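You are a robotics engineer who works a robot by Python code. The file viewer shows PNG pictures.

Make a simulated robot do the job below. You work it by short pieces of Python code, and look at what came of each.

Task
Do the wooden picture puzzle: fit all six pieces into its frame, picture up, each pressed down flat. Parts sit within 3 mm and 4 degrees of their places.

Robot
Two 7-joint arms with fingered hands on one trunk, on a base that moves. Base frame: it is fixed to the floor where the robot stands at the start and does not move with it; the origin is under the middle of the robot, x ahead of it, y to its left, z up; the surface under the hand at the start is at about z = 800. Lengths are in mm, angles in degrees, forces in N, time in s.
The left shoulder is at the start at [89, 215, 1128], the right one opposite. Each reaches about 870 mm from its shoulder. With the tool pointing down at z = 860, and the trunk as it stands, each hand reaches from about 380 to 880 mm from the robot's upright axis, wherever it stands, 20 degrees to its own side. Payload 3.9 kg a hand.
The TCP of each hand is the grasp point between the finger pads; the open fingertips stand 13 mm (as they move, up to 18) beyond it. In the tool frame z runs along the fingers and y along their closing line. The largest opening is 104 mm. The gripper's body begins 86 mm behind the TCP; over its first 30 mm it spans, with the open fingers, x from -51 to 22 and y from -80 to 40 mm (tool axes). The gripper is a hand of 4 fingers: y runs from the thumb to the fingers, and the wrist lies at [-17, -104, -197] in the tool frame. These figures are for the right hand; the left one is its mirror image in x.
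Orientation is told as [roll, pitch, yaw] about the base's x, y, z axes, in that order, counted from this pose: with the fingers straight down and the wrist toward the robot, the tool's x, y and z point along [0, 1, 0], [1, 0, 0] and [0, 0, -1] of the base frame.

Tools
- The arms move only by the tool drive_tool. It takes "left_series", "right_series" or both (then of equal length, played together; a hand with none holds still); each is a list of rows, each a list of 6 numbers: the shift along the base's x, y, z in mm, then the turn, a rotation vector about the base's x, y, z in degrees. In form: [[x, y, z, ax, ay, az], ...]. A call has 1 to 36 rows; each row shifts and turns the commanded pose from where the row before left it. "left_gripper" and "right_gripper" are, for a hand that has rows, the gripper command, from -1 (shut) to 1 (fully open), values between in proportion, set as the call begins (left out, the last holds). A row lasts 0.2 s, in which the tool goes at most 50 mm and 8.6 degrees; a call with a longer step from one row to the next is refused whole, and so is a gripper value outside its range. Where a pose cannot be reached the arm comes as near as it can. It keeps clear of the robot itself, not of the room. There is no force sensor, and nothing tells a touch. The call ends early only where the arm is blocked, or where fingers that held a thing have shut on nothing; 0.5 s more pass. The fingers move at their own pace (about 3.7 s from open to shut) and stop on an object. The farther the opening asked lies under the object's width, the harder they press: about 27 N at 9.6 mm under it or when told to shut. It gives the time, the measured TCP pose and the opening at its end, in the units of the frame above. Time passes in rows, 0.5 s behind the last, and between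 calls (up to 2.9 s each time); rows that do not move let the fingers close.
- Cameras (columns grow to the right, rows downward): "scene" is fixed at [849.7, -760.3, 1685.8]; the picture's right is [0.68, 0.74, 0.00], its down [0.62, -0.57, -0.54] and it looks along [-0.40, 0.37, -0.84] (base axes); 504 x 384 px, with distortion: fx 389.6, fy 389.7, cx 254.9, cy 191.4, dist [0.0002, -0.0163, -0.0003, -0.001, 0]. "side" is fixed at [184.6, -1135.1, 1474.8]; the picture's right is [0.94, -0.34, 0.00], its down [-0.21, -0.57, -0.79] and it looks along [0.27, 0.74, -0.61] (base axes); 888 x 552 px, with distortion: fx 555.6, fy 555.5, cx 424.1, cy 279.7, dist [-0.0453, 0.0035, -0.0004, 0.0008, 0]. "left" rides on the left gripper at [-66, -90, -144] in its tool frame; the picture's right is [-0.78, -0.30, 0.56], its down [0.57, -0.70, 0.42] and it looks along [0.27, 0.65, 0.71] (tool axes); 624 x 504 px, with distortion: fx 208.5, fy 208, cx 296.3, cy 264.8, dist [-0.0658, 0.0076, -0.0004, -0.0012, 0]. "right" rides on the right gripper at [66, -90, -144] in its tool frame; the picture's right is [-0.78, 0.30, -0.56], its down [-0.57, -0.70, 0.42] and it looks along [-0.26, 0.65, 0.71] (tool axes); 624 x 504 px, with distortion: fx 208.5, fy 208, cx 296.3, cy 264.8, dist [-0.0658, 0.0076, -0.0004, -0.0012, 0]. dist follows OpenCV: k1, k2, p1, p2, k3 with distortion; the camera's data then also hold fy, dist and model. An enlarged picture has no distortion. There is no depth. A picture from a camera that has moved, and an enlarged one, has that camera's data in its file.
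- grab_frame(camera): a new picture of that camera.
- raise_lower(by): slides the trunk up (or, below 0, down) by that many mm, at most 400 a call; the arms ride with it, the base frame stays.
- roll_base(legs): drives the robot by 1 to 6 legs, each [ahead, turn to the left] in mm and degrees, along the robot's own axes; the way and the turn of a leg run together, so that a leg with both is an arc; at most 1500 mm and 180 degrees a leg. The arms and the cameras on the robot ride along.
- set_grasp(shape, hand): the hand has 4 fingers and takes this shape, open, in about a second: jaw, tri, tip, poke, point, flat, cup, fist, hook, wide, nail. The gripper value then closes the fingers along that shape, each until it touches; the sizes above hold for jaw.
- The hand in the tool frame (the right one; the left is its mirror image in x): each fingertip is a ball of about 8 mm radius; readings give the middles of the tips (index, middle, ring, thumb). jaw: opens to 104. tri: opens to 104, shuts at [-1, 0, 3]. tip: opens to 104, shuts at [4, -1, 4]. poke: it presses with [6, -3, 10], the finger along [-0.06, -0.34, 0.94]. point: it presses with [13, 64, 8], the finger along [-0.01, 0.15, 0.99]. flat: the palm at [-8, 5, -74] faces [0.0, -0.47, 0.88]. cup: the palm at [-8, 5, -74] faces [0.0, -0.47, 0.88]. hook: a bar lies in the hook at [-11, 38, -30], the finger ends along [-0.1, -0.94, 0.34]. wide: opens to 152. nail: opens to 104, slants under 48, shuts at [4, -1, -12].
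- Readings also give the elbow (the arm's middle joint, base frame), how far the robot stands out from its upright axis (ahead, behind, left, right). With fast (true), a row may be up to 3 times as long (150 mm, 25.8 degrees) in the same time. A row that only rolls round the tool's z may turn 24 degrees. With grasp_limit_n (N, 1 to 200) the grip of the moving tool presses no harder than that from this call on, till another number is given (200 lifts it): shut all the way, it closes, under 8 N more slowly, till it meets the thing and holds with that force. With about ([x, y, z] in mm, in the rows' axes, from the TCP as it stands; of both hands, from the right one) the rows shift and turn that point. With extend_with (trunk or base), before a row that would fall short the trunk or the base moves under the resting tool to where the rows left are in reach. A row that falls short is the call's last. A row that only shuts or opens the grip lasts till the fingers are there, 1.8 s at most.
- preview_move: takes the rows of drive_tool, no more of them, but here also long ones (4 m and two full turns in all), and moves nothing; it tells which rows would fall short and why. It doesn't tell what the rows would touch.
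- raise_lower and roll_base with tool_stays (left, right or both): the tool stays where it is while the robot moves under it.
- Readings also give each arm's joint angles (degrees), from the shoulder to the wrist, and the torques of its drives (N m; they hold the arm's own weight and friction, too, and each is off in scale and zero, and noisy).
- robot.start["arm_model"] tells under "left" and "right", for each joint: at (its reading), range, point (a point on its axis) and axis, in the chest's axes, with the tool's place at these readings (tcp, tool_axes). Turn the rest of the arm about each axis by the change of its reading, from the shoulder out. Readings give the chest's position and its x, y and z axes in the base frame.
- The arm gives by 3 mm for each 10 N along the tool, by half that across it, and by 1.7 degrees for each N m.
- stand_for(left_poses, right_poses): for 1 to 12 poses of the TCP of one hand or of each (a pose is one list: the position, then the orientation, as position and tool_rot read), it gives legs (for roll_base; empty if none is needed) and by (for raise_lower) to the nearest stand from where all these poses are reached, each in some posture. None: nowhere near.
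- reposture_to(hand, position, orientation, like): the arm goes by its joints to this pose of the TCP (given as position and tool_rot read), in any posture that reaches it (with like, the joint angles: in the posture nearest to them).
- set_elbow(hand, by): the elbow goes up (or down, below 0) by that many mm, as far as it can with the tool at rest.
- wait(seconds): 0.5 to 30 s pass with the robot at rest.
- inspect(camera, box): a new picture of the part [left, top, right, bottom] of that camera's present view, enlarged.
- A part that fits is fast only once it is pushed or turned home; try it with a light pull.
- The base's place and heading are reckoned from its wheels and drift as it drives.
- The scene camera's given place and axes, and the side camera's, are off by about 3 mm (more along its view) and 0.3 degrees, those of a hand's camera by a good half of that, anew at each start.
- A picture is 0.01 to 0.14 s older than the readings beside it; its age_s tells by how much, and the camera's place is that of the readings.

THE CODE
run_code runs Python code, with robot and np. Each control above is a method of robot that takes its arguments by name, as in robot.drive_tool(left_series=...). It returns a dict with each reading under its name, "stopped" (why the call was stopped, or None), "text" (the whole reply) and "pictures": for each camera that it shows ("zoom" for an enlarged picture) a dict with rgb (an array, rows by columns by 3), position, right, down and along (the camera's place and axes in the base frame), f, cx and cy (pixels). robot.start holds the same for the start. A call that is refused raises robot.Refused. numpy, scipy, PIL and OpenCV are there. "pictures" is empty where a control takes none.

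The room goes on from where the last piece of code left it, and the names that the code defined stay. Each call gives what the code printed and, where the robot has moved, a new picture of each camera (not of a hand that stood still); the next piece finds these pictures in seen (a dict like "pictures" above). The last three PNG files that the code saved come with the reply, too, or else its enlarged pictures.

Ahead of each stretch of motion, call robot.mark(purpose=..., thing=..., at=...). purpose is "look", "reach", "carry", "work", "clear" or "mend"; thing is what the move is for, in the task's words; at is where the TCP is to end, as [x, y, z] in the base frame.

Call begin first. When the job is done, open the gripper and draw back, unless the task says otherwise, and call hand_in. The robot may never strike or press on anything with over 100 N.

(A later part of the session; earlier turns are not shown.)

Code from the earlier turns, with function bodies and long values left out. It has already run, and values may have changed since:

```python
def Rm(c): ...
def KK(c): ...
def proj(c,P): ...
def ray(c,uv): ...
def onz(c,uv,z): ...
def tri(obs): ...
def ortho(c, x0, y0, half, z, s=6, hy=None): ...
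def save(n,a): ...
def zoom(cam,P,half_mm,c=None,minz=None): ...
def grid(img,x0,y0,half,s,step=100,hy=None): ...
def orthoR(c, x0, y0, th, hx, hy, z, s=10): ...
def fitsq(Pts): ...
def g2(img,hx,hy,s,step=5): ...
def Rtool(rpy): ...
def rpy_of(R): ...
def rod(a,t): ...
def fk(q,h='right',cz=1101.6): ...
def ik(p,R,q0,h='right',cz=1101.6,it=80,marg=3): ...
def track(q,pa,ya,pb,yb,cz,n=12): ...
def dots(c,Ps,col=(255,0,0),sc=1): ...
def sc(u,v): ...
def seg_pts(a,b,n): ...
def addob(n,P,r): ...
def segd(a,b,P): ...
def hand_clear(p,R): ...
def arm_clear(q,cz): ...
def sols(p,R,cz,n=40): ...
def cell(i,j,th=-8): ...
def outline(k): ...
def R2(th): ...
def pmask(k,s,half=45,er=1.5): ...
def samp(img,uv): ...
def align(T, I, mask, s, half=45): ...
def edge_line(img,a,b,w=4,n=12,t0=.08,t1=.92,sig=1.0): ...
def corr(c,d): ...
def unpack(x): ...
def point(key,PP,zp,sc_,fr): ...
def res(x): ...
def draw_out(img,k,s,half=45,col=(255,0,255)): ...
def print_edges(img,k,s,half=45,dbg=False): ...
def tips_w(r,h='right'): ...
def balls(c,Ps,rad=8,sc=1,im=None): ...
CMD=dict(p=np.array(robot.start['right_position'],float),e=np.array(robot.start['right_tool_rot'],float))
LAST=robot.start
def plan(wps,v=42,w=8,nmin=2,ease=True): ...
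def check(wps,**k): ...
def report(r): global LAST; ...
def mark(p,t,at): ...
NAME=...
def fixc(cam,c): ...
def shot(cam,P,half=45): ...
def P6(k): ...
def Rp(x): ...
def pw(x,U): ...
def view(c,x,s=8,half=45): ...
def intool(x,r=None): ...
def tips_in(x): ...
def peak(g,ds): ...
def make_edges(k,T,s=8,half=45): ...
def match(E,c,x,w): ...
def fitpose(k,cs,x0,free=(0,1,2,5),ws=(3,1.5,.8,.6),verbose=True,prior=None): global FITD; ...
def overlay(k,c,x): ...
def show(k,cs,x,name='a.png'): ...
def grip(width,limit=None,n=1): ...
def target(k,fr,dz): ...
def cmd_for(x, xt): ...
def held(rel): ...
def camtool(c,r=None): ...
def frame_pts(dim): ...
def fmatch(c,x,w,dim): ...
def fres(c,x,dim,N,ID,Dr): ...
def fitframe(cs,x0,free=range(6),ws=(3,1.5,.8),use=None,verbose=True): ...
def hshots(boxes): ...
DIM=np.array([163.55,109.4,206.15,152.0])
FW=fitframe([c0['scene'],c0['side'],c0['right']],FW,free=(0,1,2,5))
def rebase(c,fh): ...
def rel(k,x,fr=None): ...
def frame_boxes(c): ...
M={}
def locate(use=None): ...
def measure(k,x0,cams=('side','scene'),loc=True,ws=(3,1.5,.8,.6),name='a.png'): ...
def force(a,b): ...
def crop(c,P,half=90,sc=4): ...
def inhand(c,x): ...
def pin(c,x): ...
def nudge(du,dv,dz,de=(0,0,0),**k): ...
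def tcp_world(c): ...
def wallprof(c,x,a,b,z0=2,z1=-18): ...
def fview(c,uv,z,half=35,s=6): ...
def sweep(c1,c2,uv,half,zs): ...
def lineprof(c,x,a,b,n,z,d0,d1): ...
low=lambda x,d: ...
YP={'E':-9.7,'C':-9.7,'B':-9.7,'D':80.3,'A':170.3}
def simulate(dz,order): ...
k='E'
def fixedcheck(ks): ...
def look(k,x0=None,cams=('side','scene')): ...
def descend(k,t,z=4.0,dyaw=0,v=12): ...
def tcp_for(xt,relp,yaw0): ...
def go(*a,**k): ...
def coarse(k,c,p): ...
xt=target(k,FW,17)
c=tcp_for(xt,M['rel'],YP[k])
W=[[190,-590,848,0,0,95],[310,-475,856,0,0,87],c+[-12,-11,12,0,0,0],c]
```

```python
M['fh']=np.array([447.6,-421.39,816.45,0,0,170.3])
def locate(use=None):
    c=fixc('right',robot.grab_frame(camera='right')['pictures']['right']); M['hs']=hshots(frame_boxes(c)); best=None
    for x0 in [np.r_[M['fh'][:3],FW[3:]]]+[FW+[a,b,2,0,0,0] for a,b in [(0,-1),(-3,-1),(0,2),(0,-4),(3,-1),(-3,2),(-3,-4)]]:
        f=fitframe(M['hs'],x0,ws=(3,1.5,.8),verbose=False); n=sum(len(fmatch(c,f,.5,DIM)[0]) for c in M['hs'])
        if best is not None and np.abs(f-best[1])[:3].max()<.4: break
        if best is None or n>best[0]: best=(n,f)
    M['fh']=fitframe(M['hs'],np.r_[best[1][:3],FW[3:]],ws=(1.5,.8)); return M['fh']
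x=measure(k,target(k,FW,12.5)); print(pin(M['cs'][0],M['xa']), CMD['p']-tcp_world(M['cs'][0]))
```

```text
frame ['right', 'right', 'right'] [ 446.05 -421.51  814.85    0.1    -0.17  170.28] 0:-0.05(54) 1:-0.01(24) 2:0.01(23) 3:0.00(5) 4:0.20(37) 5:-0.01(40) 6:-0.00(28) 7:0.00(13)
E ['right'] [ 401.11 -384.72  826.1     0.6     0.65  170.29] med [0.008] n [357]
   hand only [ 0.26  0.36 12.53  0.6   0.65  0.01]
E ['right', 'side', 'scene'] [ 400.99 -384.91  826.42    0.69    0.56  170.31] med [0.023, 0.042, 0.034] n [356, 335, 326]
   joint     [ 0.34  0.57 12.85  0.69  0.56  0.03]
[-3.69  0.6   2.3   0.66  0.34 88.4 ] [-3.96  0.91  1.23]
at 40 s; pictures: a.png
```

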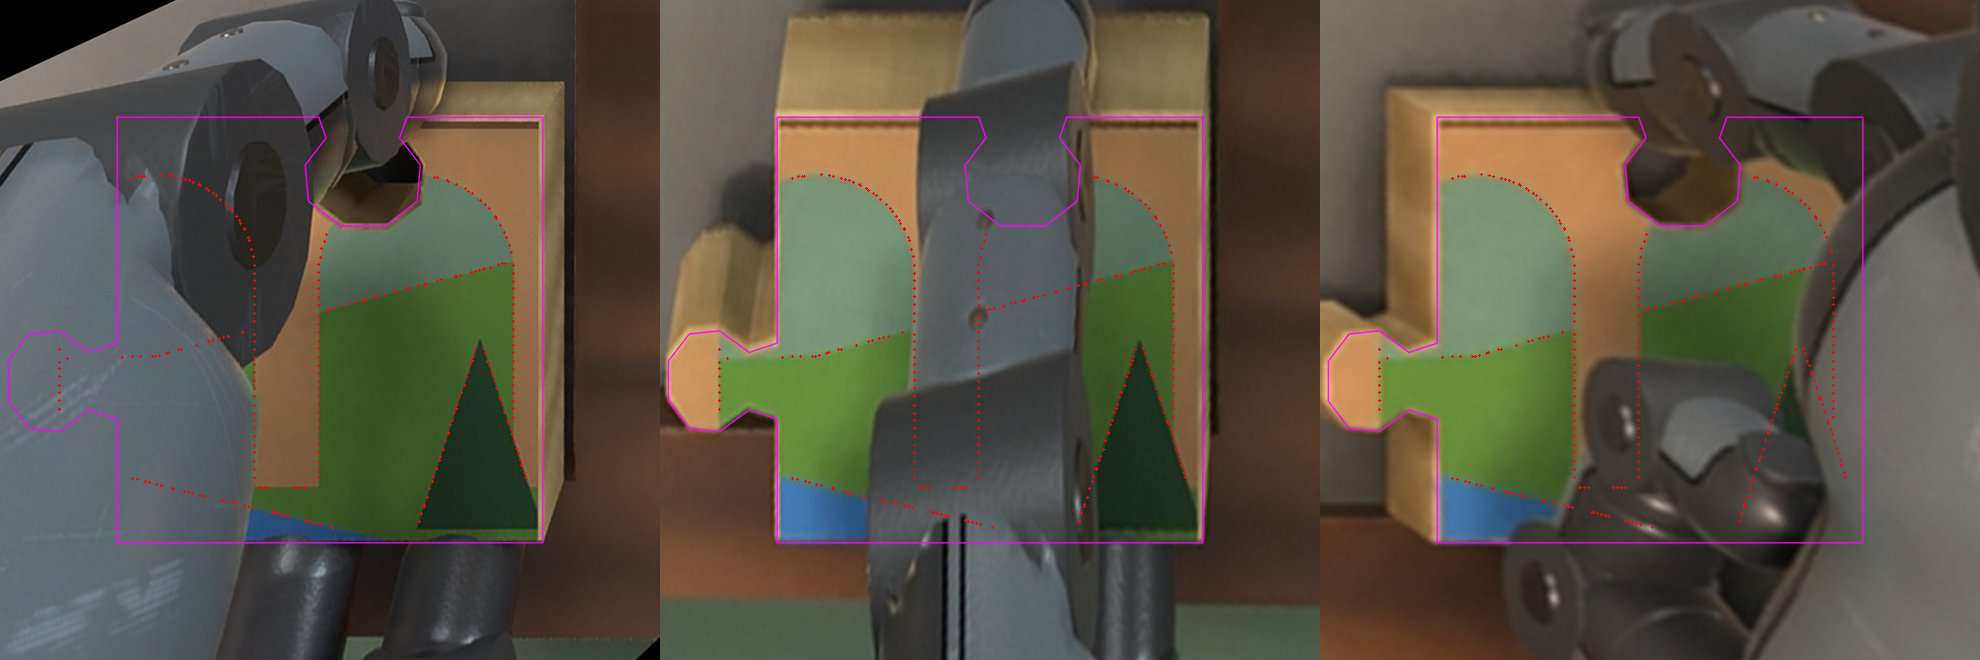

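```python
r=nudge(-.2,-.3,-1.8)
x=measure(k,target(k,FW,12)); e=rel(k,x)
if abs(e[0]-.1)<.5 and abs(e[1]-.2)<.55:
    r=grip(58); x=measure(k,target(k,FW,7.4),ws=(4,2,1,.6))
```

```text
t 40.8 stopped None cmd [ 393.67 -383.62  827.81] [ 0.    0.   81.89] | read [396.3, -384.1, 829.5] [0.0, -0.2, 81.9] w 45.0
 tips [[10.4, 31.5, 4.4], [-11.3, 29.6, 4.6], [-29.7, -4.6, -64.4], [0.4, -32.4, 3.5]] 
 q [-12.8, 60.0, 3.5, 107.8, 95.3, -79.0, -75.7] elbow [49.6, -477.3, 1080.0] chest [-0.1, -0.2, 1222.6] (167, 'fore', 'ladder') 
 tq [5.81, 9.38, 6.77, 2.5, -0.29, 0.2, -0.1]
{"right joints allow a turn about the tool's z of": [210.0, -140.0]}
frame ['right', 'right', 'right'] [ 446.59 -419.48  814.83    0.01   -0.16  170.32] 0:-0.06(47) 1:-0.01(24) 2:0.01(25) 4:0.17(33) 5:-0.01(40) 6:-0.01(28) 7:0.01(13)
E ['right'] [ 401.05 -384.46  825.85    0.36    0.43  170.33] med [0.008] n [356]
   hand only [ 0.36  0.12 12.28  0.36  0.43  0.05]
E ['right', 'side', 'scene'] [ 400.93 -384.65  826.16    0.42    0.34  170.36] med [0.028, 0.054, 0.033] n [356, 333, 320]
   joint     [ 0.44  0.33 12.59  0.42  0.34  0.07]
t 42.3 stopped None cmd [ 393.67 -383.62  827.81] [ 0.    0.   81.89] | read [394.6, -385.0, 829.1] [-0.1, -0.2, 81.9] w 59.9
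 tips [[10.6, 37.5, 4.3], [-11.7, 37.8, 2.7], [-29.8, -6.9, -53.5], [-0.1, -38.8, 2.5]] 
 q [-12.9, 60.0, 3.5, 107.8, 95.3, -78.9, -75.8] elbow [47.2, -472.3, 1077.8] chest [-0.2, -0.5, 1222.6] (167, 'fore', 'ladder') 
 tq [4.95, 8.92, 6.27, 3.09, 0.21, 0.18, 0.06]
{"right joints allow a turn about the tool's z of": [210.0, -140.0]}
frame ['right', 'right', 'right'] [ 446.51 -420.25  814.85    0.09   -0.22  170.4 ] 0:-0.08(49) 1:-0.01(24) 2:0.01(26) 4:0.20(36) 5:-0.02(40) 6:-0.02(28) 7:-0.04(13)
E ['right'] [ 400.67 -385.99  820.66    0.09    0.11  170.59] med [0.007] n [385]
   hand only [0.48 1.69 7.09 0.09 0.11 0.31]
E ['right', 'side', 'scene'] [ 400.53 -386.2   821.06    0.23   -0.04  170.68] med [0.033, 0.062, 0.045] n [385, 323, 365]
   joint     [ 0.58  1.92  7.48  0.23 -0.04  0.39]
at 42 s; pictures: scene, right, side, a.png
```

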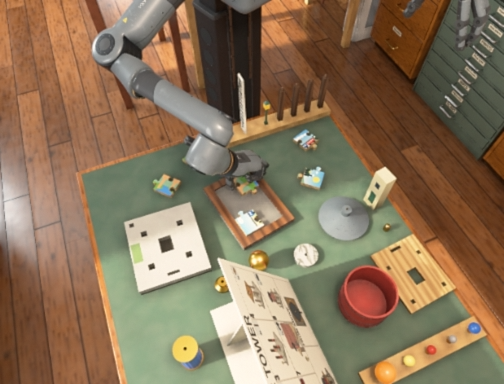

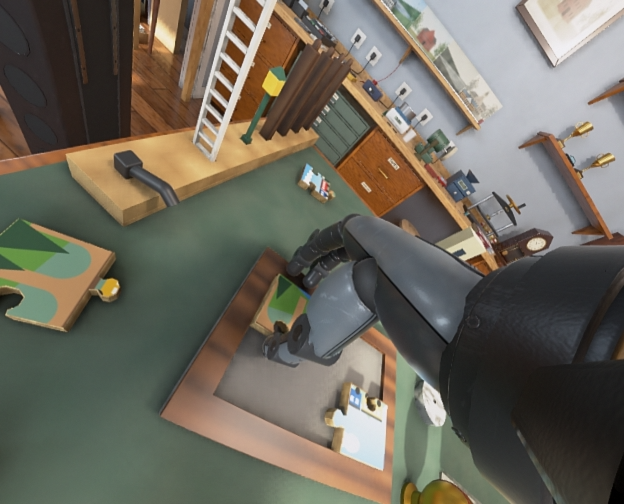

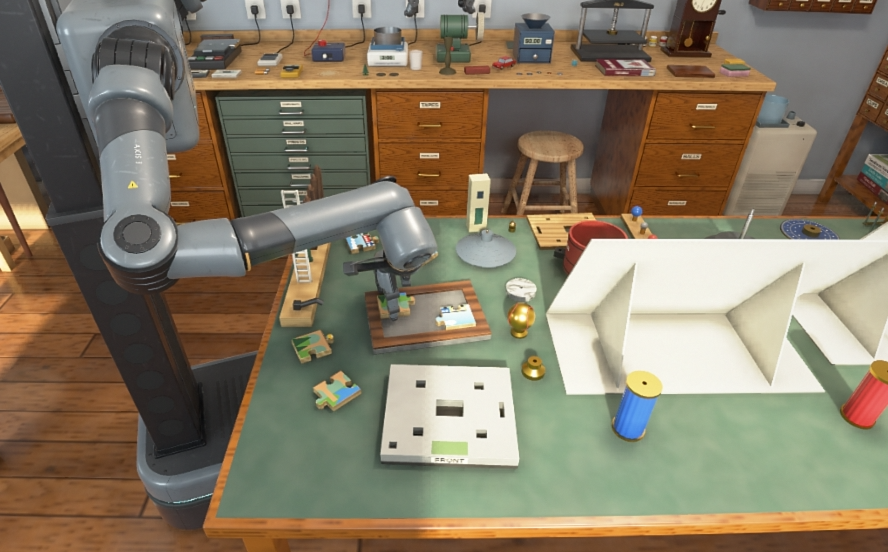

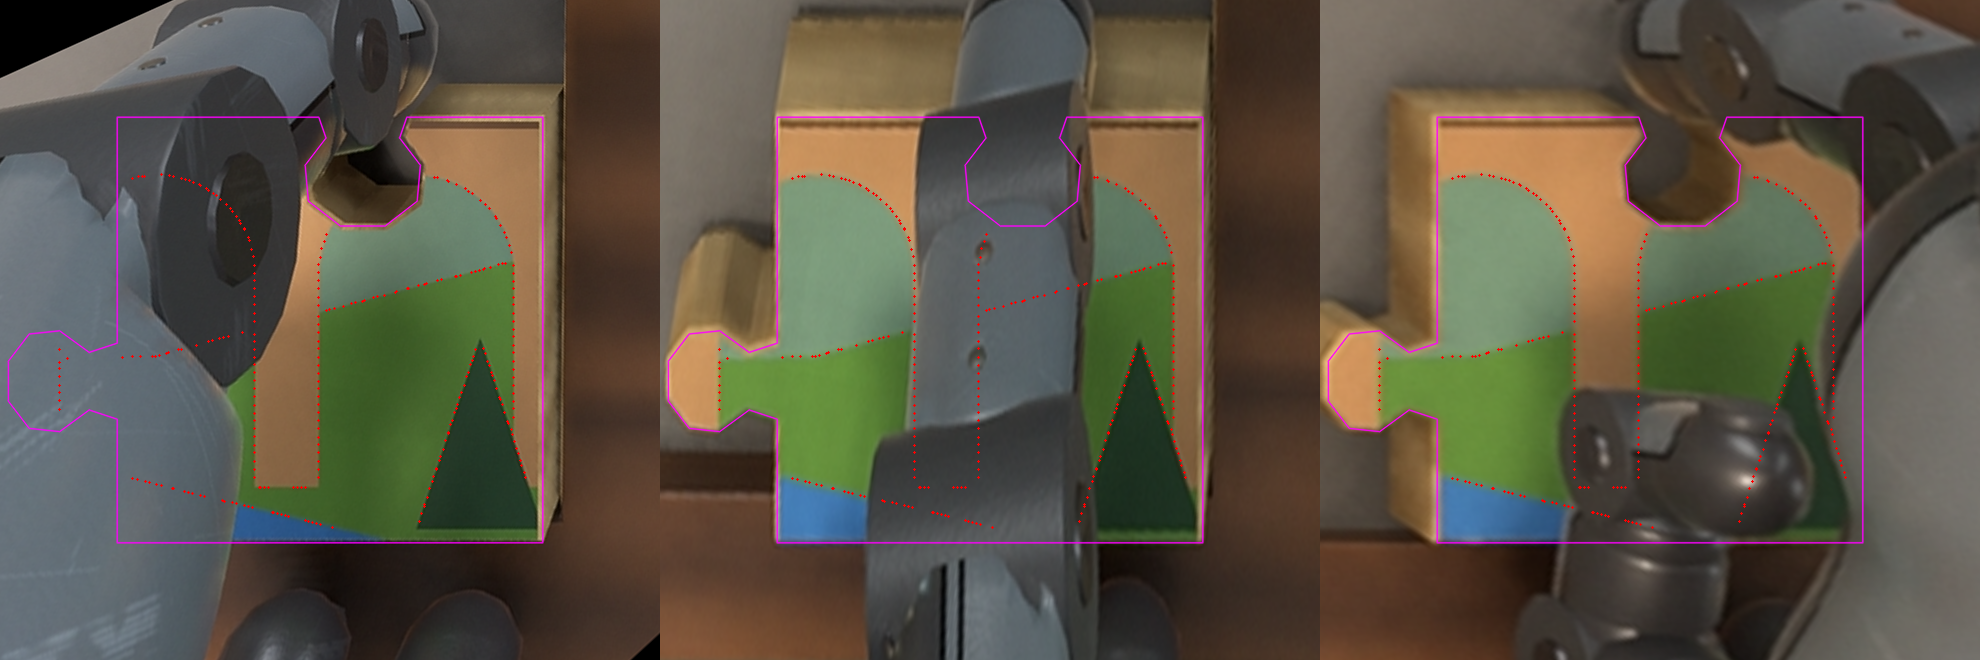

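```python
def press(k,x,depth=3.5,at=(0,0),lift=9):
    OFF=CMD['p']-tcp_world(M['cs'][0]); P=pw(x,at)[0]; pc=np.r_[P[:2]+OFF[:2],P[2]+14.8+1.2]; e=np.array([0,0,CMD['e'][2]])
    mark('work',NAME[k],pc-[0,0,depth])
    top=max(pc[2]+4,CMD['p'][2]+lift)
    go([np.r_[CMD['p'][:2],top-2,CMD['e']],np.r_[pc[:2],top,e]],v=12)
    ref=LAST
    go([np.r_[pc-[0,0,depth],e]],width=22,pre=2,v=4,limit=200); print('force',force(ref,LAST)); return ref
ref=press(k,x)
x=measure(k,x); print(pin(M['cs'][0],M['xa'])); e=rel(k,x)
r=nudge(.2-e[0],(.2-e[1])-.5,0,v=1.2)
x=measure(k,x); print(pin(M['cs'][0],M['xa']),force(ref,LAST))
```

```text
t 43.5 stopped None cmd [ 397.33 -384.65  841.06] [ 0.    0.   81.89] | read [398.6, -385.3, 839.9] [-0.2, 0.1, 81.9] w 58.4
 tips [[9.3, 37.2, 4.0], [-11.2, 36.5, 3.7], [-29.8, -6.9, -53.5], [-0.1, -38.8, 2.5]] 
 q [-12.4, 60.8, 4.4, 108.3, 96.0, -79.9, -74.7] elbow [46.5, -476.2, 1081.5] chest [0.4, -0.6, 1222.6] (170, 'fore', 'ladder') 
 tq [6.38, 11.0, 8.3, 3.27, 0.04, 0.11, 0.1]
{"right joints allow a turn about the tool's z of": [200.0, -140.0]}
t 45.9 stopped None cmd [ 397.33 -384.65  833.56] [ 0.    0.   81.89] | read [397.5, -384.5, 837.3] [-0.3, 0.0, 81.9] w 21.9
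 tips [[7.7, 18.0, 3.8], [-10.8, 18.5, 4.7], [-29.8, -6.9, -53.5], [0.4, -19.4, 2.2]] 
 q [-12.2, 60.4, 3.8, 107.9, 95.6, -79.5, -75.1] elbow [50.4, -476.4, 1080.3] chest [-0.6, -0.4, 1221.9] (168, 'fore', 'ladder') 
 tq [5.0, 10.11, 6.03, 2.18, -0.43, 0.27, -0.1]
{"right joints allow a turn about the tool's z of": [200.0, -140.0]}
force [-1.47 -0.45  7.63  0.1   0.01 -0.09]
frame ['right', 'right', 'right'] [ 446.25 -421.07  815.69    0.01   -0.24  170.37] 0:-0.09(52) 1:0.02(24) 2:-0.00(27) 3:-0.08(1) 4:0.12(37) 5:-0.01(40) 6:0.01(30) 7:0.02(15)
E ['right'] [ 400.69 -386.    820.67    0.2     0.13  170.54] med [0.009] n [314]
   hand only [0.45 1.7  7.1  0.2  0.13 0.26]
E ['right', 'side', 'scene'] [ 400.57 -386.19  821.09    0.23   -0.03  170.69] med [0.034, 0.06, 0.046] n [312, 351, 303]
   joint     [ 0.54  1.91  7.52  0.23 -0.03  0.4 ]
[-0.38 -0.95 14.05  0.27 -0.24 88.62]
t 47.2 stopped None cmd [ 398.04 -382.53  833.56] [ 0.    0.   81.89] | read [399.1, -383.7, 836.7] [-0.1, -0.2, 81.9] w 21.8
 tips [[8.2, 17.5, 4.4], [-10.8, 18.5, 4.7], [-29.8, -6.9, -53.5], [0.4, -19.4, 2.2]] 
 q [-12.1, 60.3, 3.7, 107.9, 95.6, -79.6, -75.0] elbow [50.3, -475.2, 1080.4] chest [-0.7, -0.3, 1221.8] (167, 'fore', 'ladder') 
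 tq [4.94, 9.03, 5.37, 2.34, -0.47, 0.31, -0.06]
{"right joints allow a turn about the tool's z of": [200.0, -140.0]}
frame ['right', 'right', 'right'] [ 447.21 -421.78  815.77    0.12   -0.2   170.22] 0:-0.07(54) 1:0.00(24) 2:0.00(24) 3:-0.02(2) 4:0.13(37) 5:-0.00(39) 6:0.00(29) 7:-0.00(16)
E ['right'] [ 400.71 -385.92  820.67    0.22    0.14  170.44] med [0.008] n [320]
   hand only [0.44 1.61 7.1  0.22 0.14 0.16]
E ['right', 'side', 'scene'] [ 400.6  -386.11  821.07    0.29   -0.02  170.57] med [0.041, 0.069, 0.038] n [318, 350, 306]
   joint     [ 0.52  1.83  7.5   0.29 -0.02  0.28]
[-0.45 -2.32 14.15  0.42 -0.17 88.5 ] [-2.09 -1.8   9.37  0.32 -0.09 -0.07]
at 47 s; pictures: scene, right, side, a.png
```

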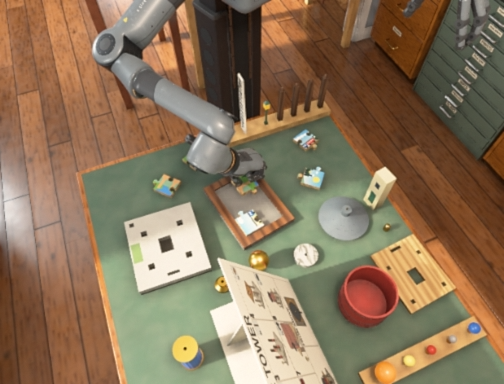

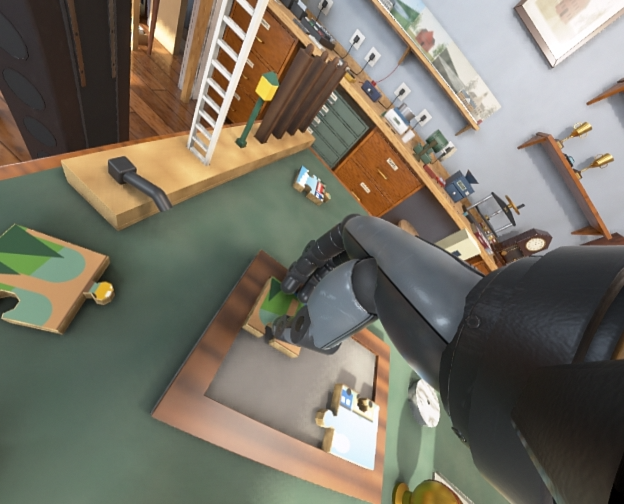

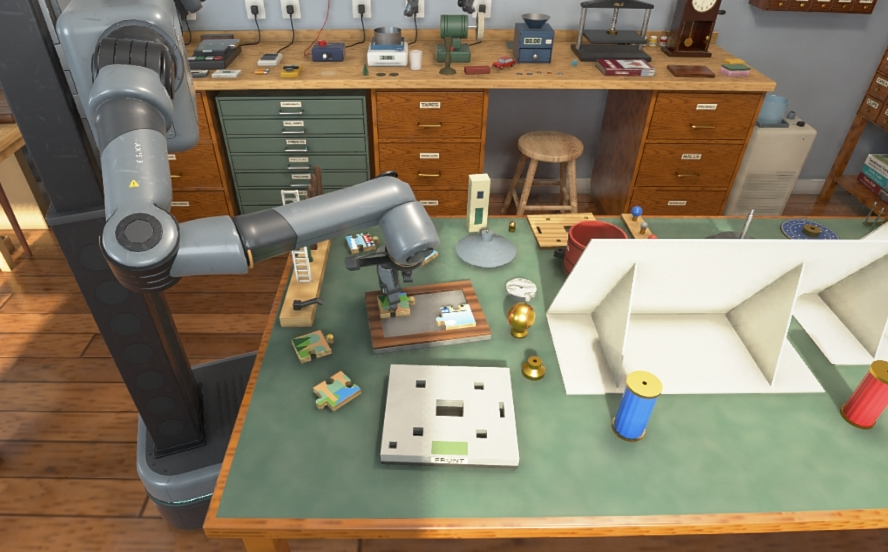

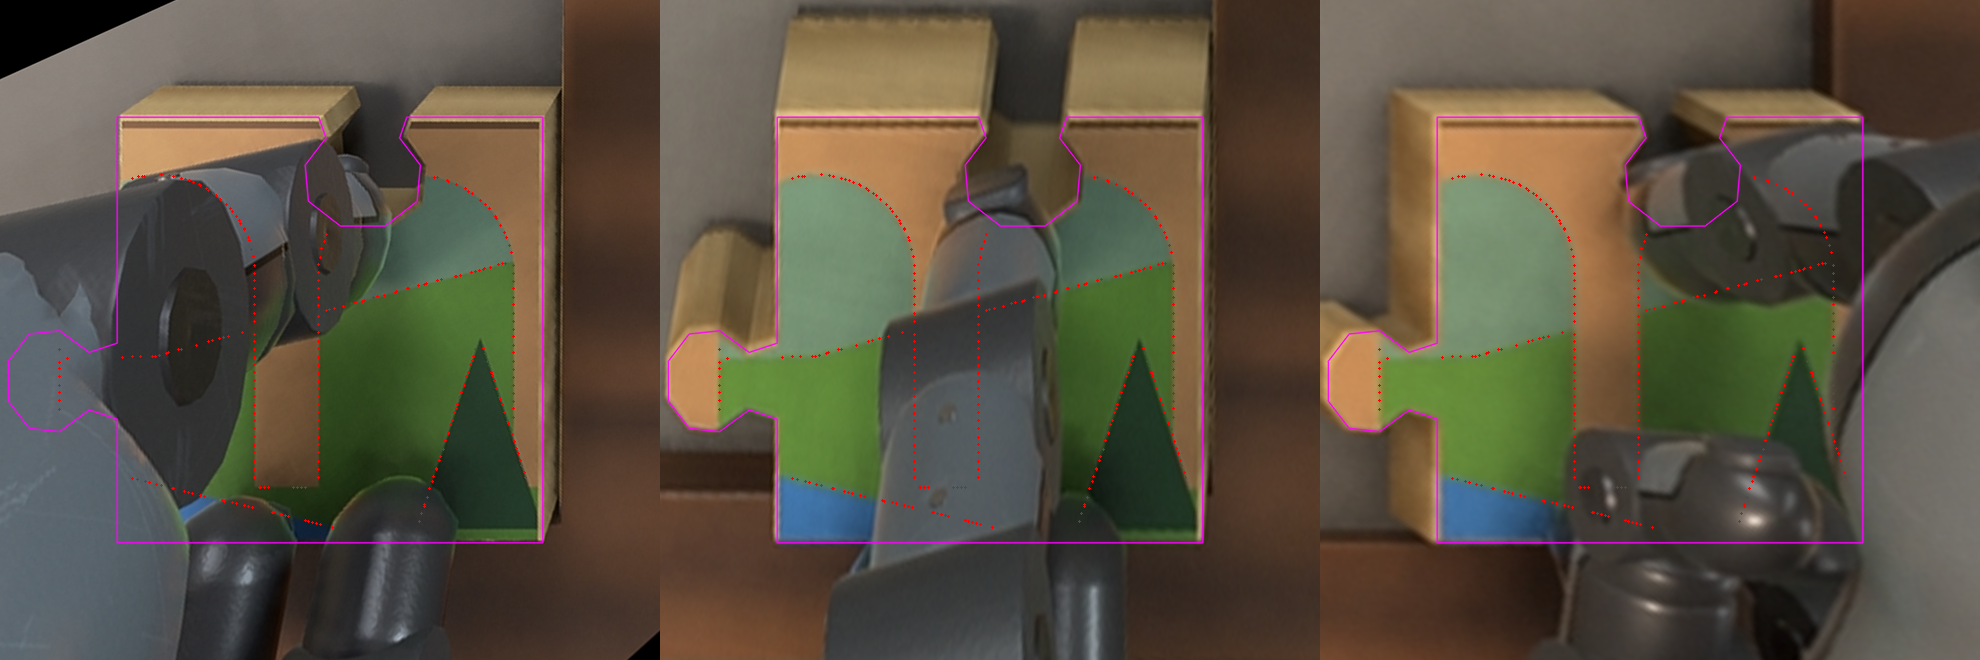

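```python
d1=Rp(FW)@[3.0,3.5,4.0]; d2=Rp(FW)@[3.8,4.0,1.0]
r=go([np.r_[CMD['p']+d1,CMD['e']+[0,-5,0]],np.r_[CMD['p']+d2,CMD['e']+[0,-8,0]]],v=4,w=4)
x=measure(k,x); print(pin(M['cs'][0],M['xa']),force(ref,LAST),tcp_world(M['cs'][0]))
```

```text
t 48.7 stopped None cmd [ 393.62 -385.83  834.56] [ 0.   -8.   81.89] | read [395.3, -387.3, 838.2] [-0.2, -7.6, 82.0] w 22.5
 tips [[8.2, 19.6, 3.7], [-10.8, 18.5, 4.7], [-29.8, -6.9, -53.5], [-1.8, -19.0, 2.7]] 
 q [-12.5, 58.0, 7.1, 103.1, 102.4, -82.3, -81.1] elbow [48.5, -469.4, 1073.2] chest [-0.4, -0.2, 1221.8] (181, 'elbow', 'ladder') 
 tq [3.15, 9.87, 4.76, 2.48, -0.16, -0.27, 0.24]
{"right joints allow a turn about the tool's z of": [200.0, -130.0]}
frame ['right', 'right', 'right'] [ 445.84 -420.41  816.16    0.07   -0.23  170.3 ] 0:-0.09(50) 1:-0.02(24) 2:-0.01(54) 3:-0.12(1) 4:0.13(36) 5:0.00(40) 6:-0.02(27) 7:0.07(18)
E ['right'] [ 400.72 -385.84  820.47    0.06    0.14  170.47] med [0.008] n [339]
   hand only [0.45 1.54 6.9  0.06 0.14 0.18]
E ['right', 'side', 'scene'] [ 400.5  -386.14  821.09    0.31   -0.04  170.69] med [0.066, 0.06, 0.049] n [332, 321, 312]
   joint     [ 0.62  1.87  7.52  0.31 -0.04  0.41]
[-2.35 -0.19 15.88  7.75 -0.22 88.46] [ 1.39 -2.57  7.9   0.13 -0.13  0.09] [ 397.97 -387.42  836.21]
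at 49 s; pictures: scene, right, side, a.png
```

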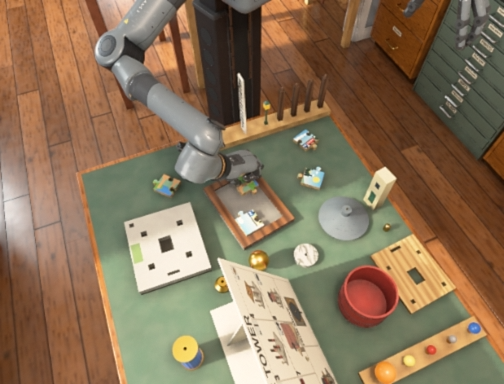

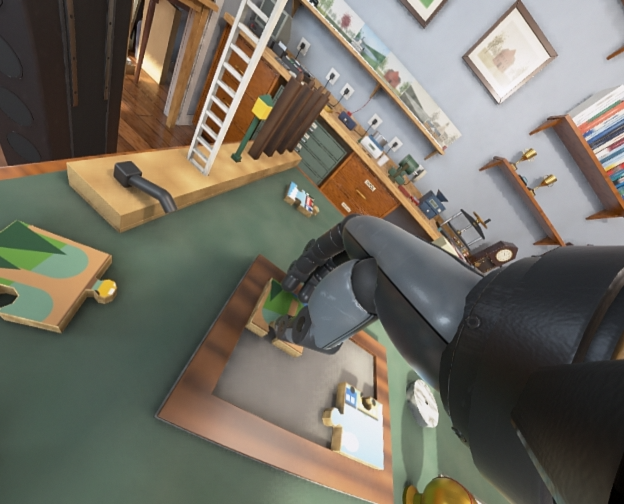

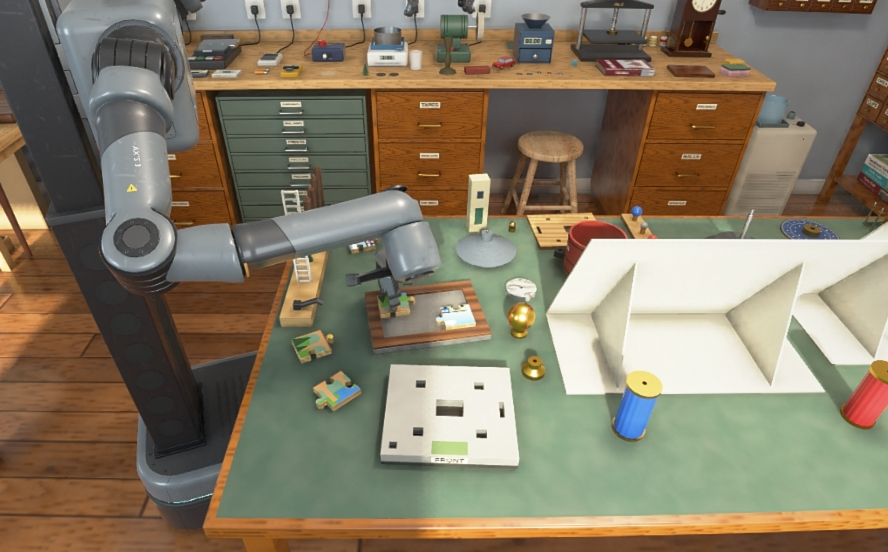

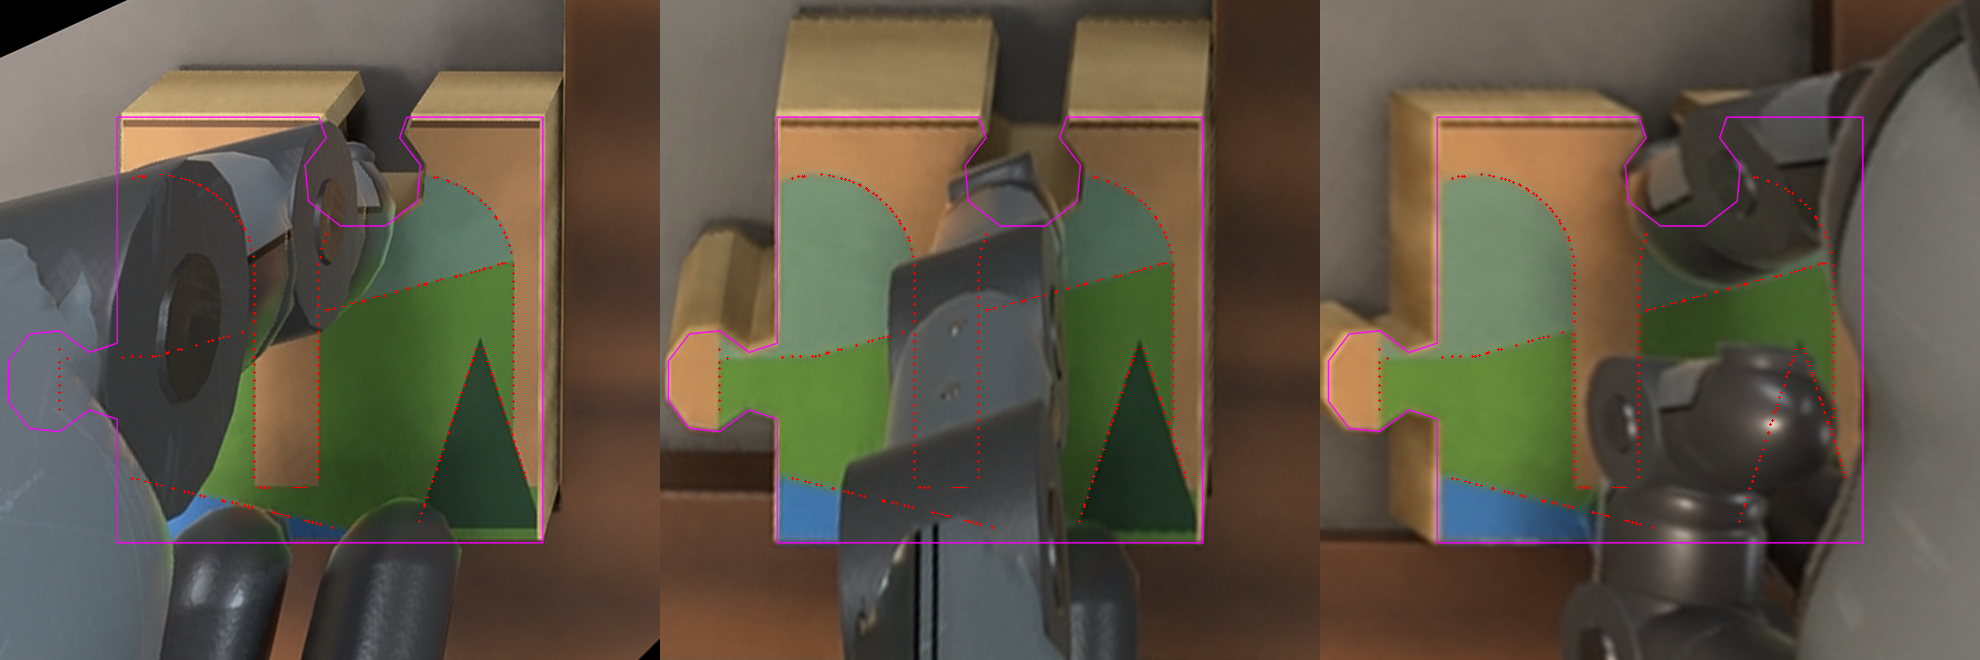

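```python
r=nudge(4.0,0,0.3,v=2)
x=measure(k,x); print(pin(M['cs'][0],M['xa']),force(ref,LAST),tcp_world(M['cs'][0]))
```

```text
t 50.0 stopped None cmd [ 389.68 -385.16  834.86] [ 0.   -8.   81.89] | read [391.4, -386.4, 835.7] [-0.2, -7.8, 82.1] w 23.1
 tips [[8.2, 19.6, 3.7], [-10.8, 18.5, 4.7], [-29.8, -6.9, -53.5], [-1.1, -21.4, 3.1]] 
 q [-13.2, 57.8, 7.3, 103.4, 102.5, -82.2, -81.4] elbow [46.2, -470.3, 1071.7] chest [0.7, -0.4, 1221.1] (182, 'fore', 'ladder') 
 tq [3.63, 9.87, 6.43, 2.93, 0.18, -0.59, 0.36]
{"right joints allow a turn about the tool's z of": [200.0, -130.0]}
frame ['right', 'right', 'right'] [ 446.79 -420.5   815.76    0.15   -0.19  170.31] 0:-0.10(42) 1:-0.02(24) 2:-0.01(52) 3:-0.13(2) 4:0.21(37) 5:0.00(39) 6:-0.01(26) 7:0.03(18)
E ['right'] [ 400.36 -386.6   820.78    0.06    0.13  169.45] med [0.009] n [275]
   hand only [ 0.67  2.34  7.21  0.06  0.13 -0.83]
E ['right', 'side', 'scene'] [ 400.23 -386.79  821.14    0.12    0.03  169.56] med [0.032, 0.044, 0.046] n [275, 365, 334]
   joint     [ 0.77  2.55  7.56  0.12  0.03 -0.73]
[-5.71 -0.62 12.62  7.91  0.21 87.37] [ 3.31 -1.49  2.9  -0.01 -0.09  0.13] [ 394.49 -386.9   833.34]
at 50 s; pictures: scene, right, side, a.png
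```

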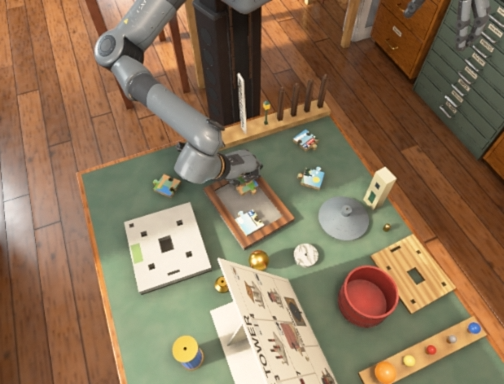

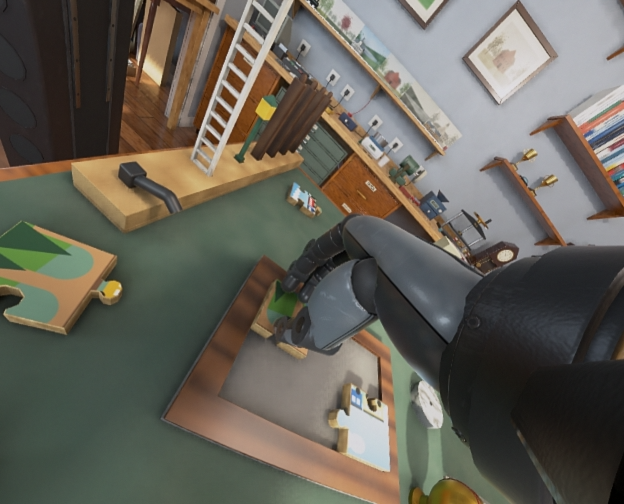

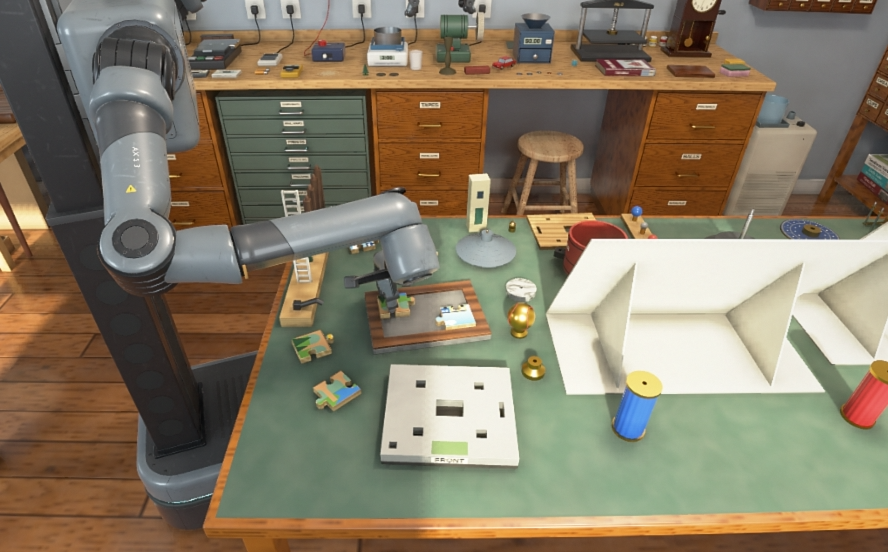

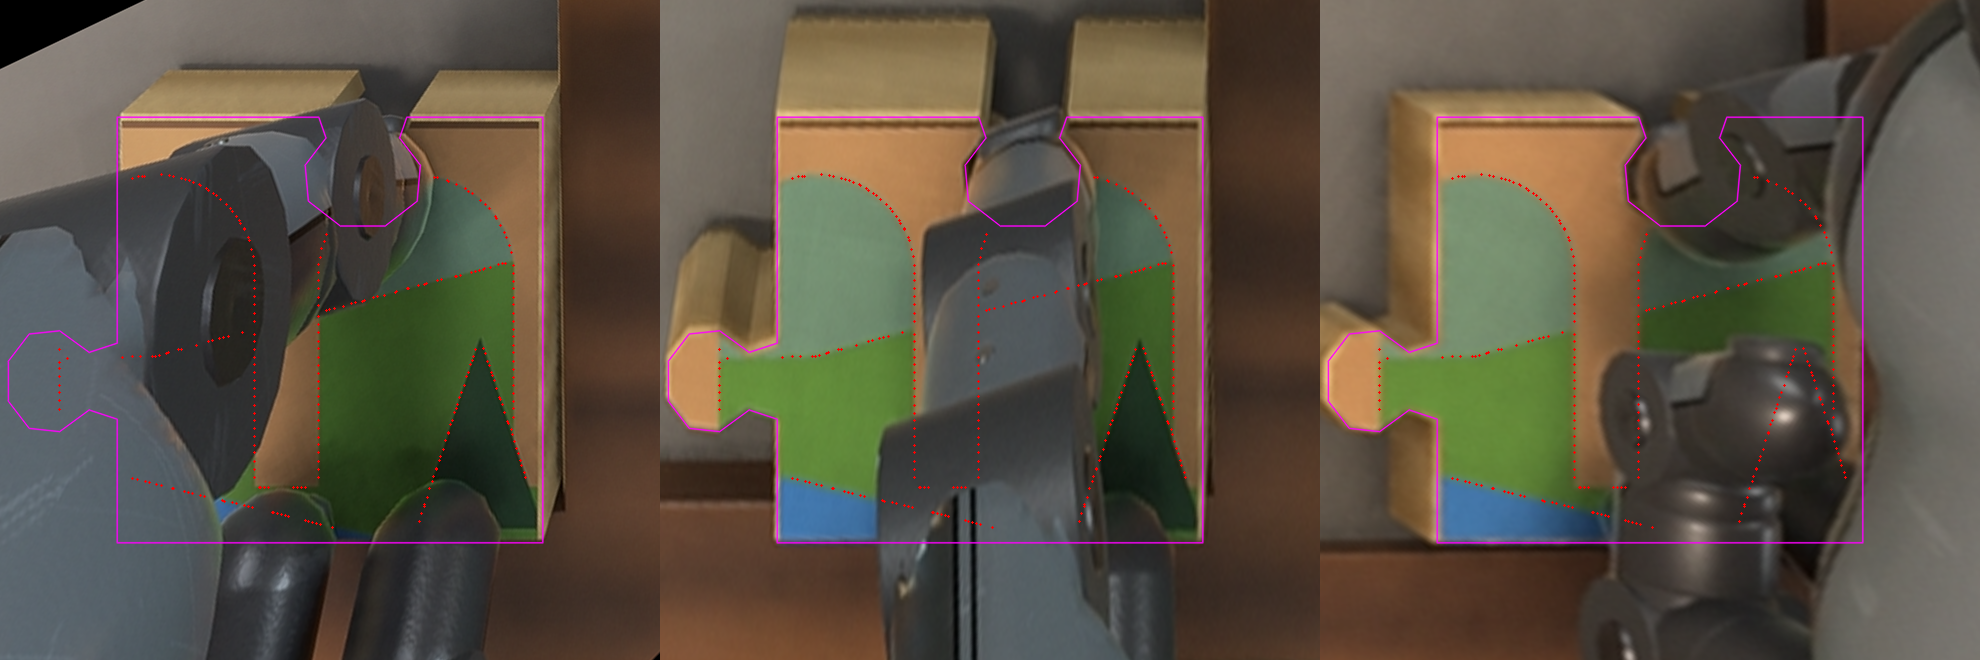

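```python
r=nudge(-1.3,-2.7,0,de=(0,0,1),v=1.5)
x=measure(k,x+np.r_[Rp(FW)@[-.5,-1.5,0],0,0,0]); print(pin(M['cs'][0],M['xa']),force(ref,LAST),tcp_world(M['cs'][0]))
```

```text
t 51.3 stopped None cmd [ 391.41 -382.71  834.86] [ 0.   -8.   82.89] | read [392.6, -383.9, 836.2] [-0.3, -7.7, 82.7] w 22.7
 tips [[8.2, 19.6, 3.7], [-10.8, 18.5, 4.7], [-29.8, -6.9, -53.5], [0.0, -20.8, 3.2]] 
 q [-13.0, 57.8, 7.0, 103.7, 102.2, -82.3, -81.5] elbow [46.2, -470.3, 1071.7] chest [0.7, -0.8, 1221.0] (180, 'fore', 'ladder') 
 tq [4.85, 10.68, 6.45, 3.8, 0.79, -0.54, 0.27]
{"right joints allow a turn about the tool's z of": [200.0, -130.0]}
frame ['right', 'right', 'right'] [ 445.85 -421.85  816.56    0.14   -0.23  170.21] 0:-0.10(32) 1:0.00(24) 2:-0.01(49) 3:-0.12(4) 4:0.13(36) 5:-0.01(39) 6:-0.04(22) 7:0.01(21)
E ['right'] [ 400.15 -385.88  820.8     0.1     0.26  170.29] med [0.008] n [281]
   hand only [1.01 1.67 7.23 0.1  0.26 0.01]
E ['right', 'side', 'scene'] [ 399.95 -386.12  821.26    0.09    0.17  170.43] med [0.03, 0.027, 0.051] n [278, 370, 345]
   joint     [1.16 1.94 7.69 0.09 0.17 0.15]
[-4.94 -2.16 12.34  7.83  0.09 87.62] [ 3.23 -2.93  0.71 -0.09  0.    0.03] [ 395.19 -384.77  833.28]
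at 51 s; pictures: scene, side, a.png
```

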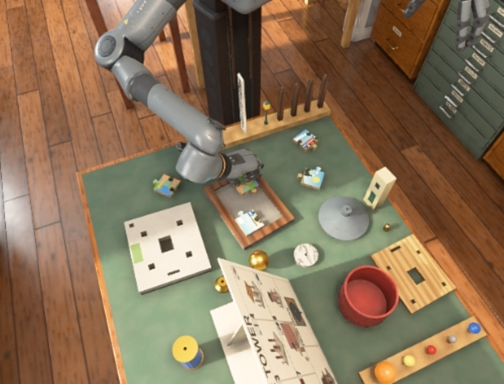

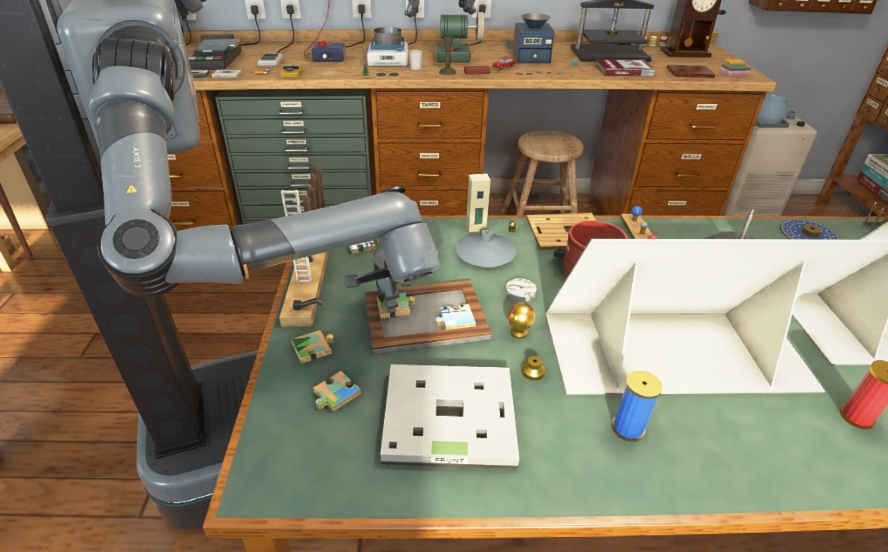

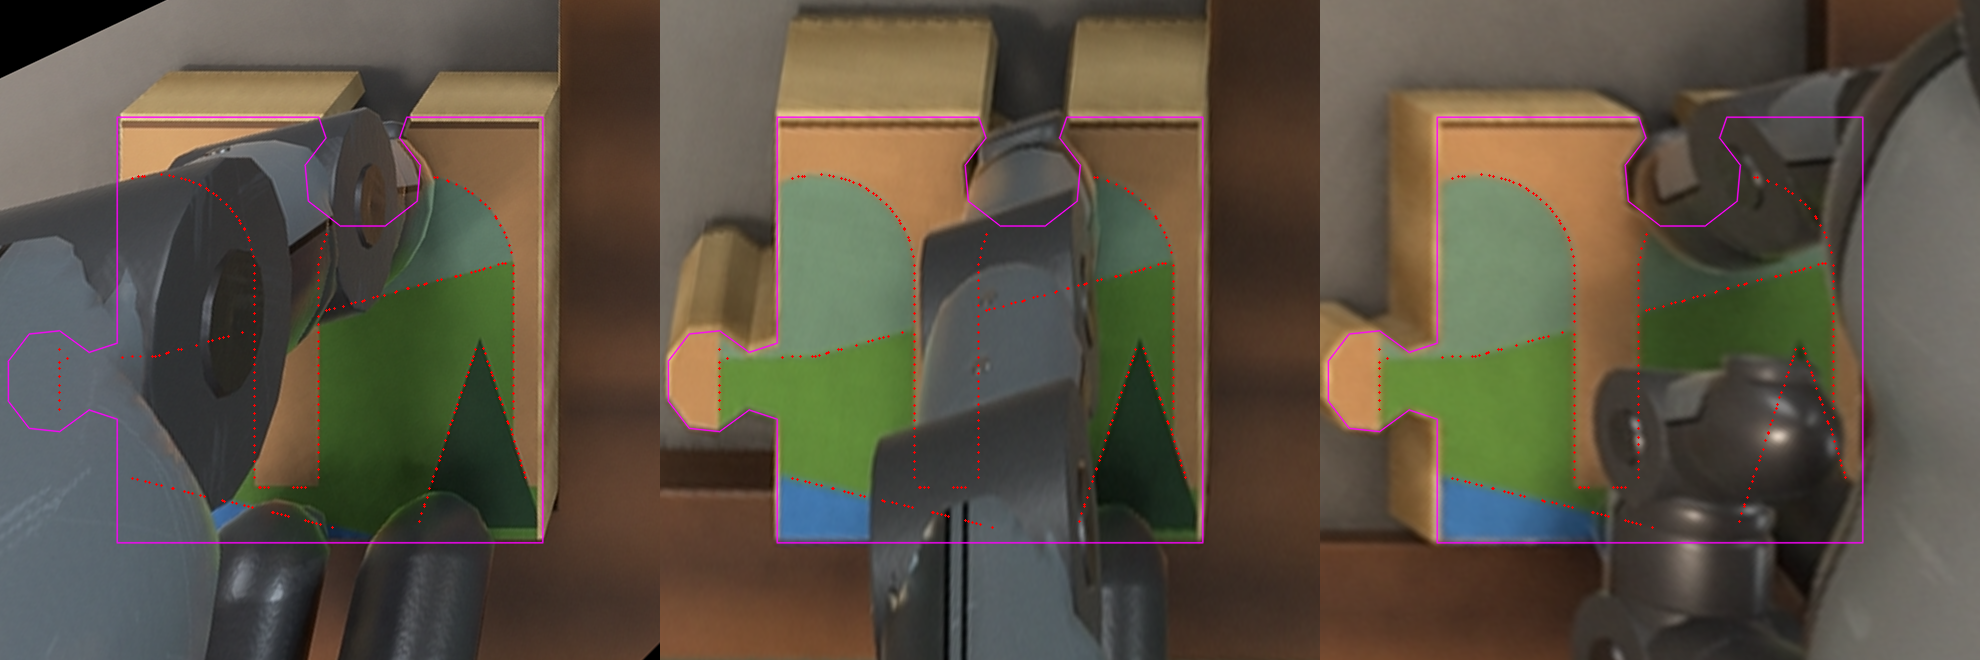

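```python
r=nudge(-1.7,-1.6,0,v=1.5)
x=measure(k,x+np.r_[Rp(FW)@[-.5,-1.2,0],0,0,0]); print(pin(M['cs'][0],M['xa']),force(ref,LAST),tcp_world(M['cs'][0]))
```

```text
t 52.4 stopped None cmd [ 393.36 -381.42  834.86] [ 0.   -8.   82.89] | read [393.6, -383.6, 835.0] [-0.3, -7.6, 82.6] w 22.4
 tips [[8.2, 19.6, 3.7], [-10.8, 18.5, 4.7], [-29.8, -6.9, -53.5], [2.0, -19.9, 4.2]] 
 q [-12.6, 57.8, 6.6, 103.5, 102.1, -82.3, -81.4] elbow [43.0, -470.2, 1070.6] chest [0.3, -0.8, 1221.1] (179, 'fore', 'ladder') 
 tq [5.83, 9.03, 5.89, 4.23, 0.84, -0.04, 0.23]
{"right joints allow a turn about the tool's z of": [200.0, -130.0]}
frame ['right', 'right', 'right'] [ 446.58 -420.26  814.67    0.12   -0.19  170.24] 0:-0.11(32) 1:-0.02(24) 2:-0.01(49) 3:-0.13(3) 4:0.13(38) 5:-0.00(38) 6:-0.03(22) 7:0.02(22)
E ['right'] [ 400.25 -385.26  820.77    0.12    0.03  170.3 ] med [0.008] n [278]
   hand only [1.01 1.05 7.2  0.12 0.03 0.01]
E ['right', 'side', 'scene'] [ 400.12 -385.47  821.1     0.16   -0.03  170.37] med [0.015, 0.024, 0.042] n [277, 369, 345]
   joint     [ 1.1   1.27  7.52  0.16 -0.03  0.09]
[-3.77 -1.69 11.96  7.77 -0.11 87.65] [ 0.42 -5.27  3.12  0.12 -0.11 -0.  ] [ 396.44 -384.66  832.82]
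at 52 s; pictures: scene, side, a.png
```

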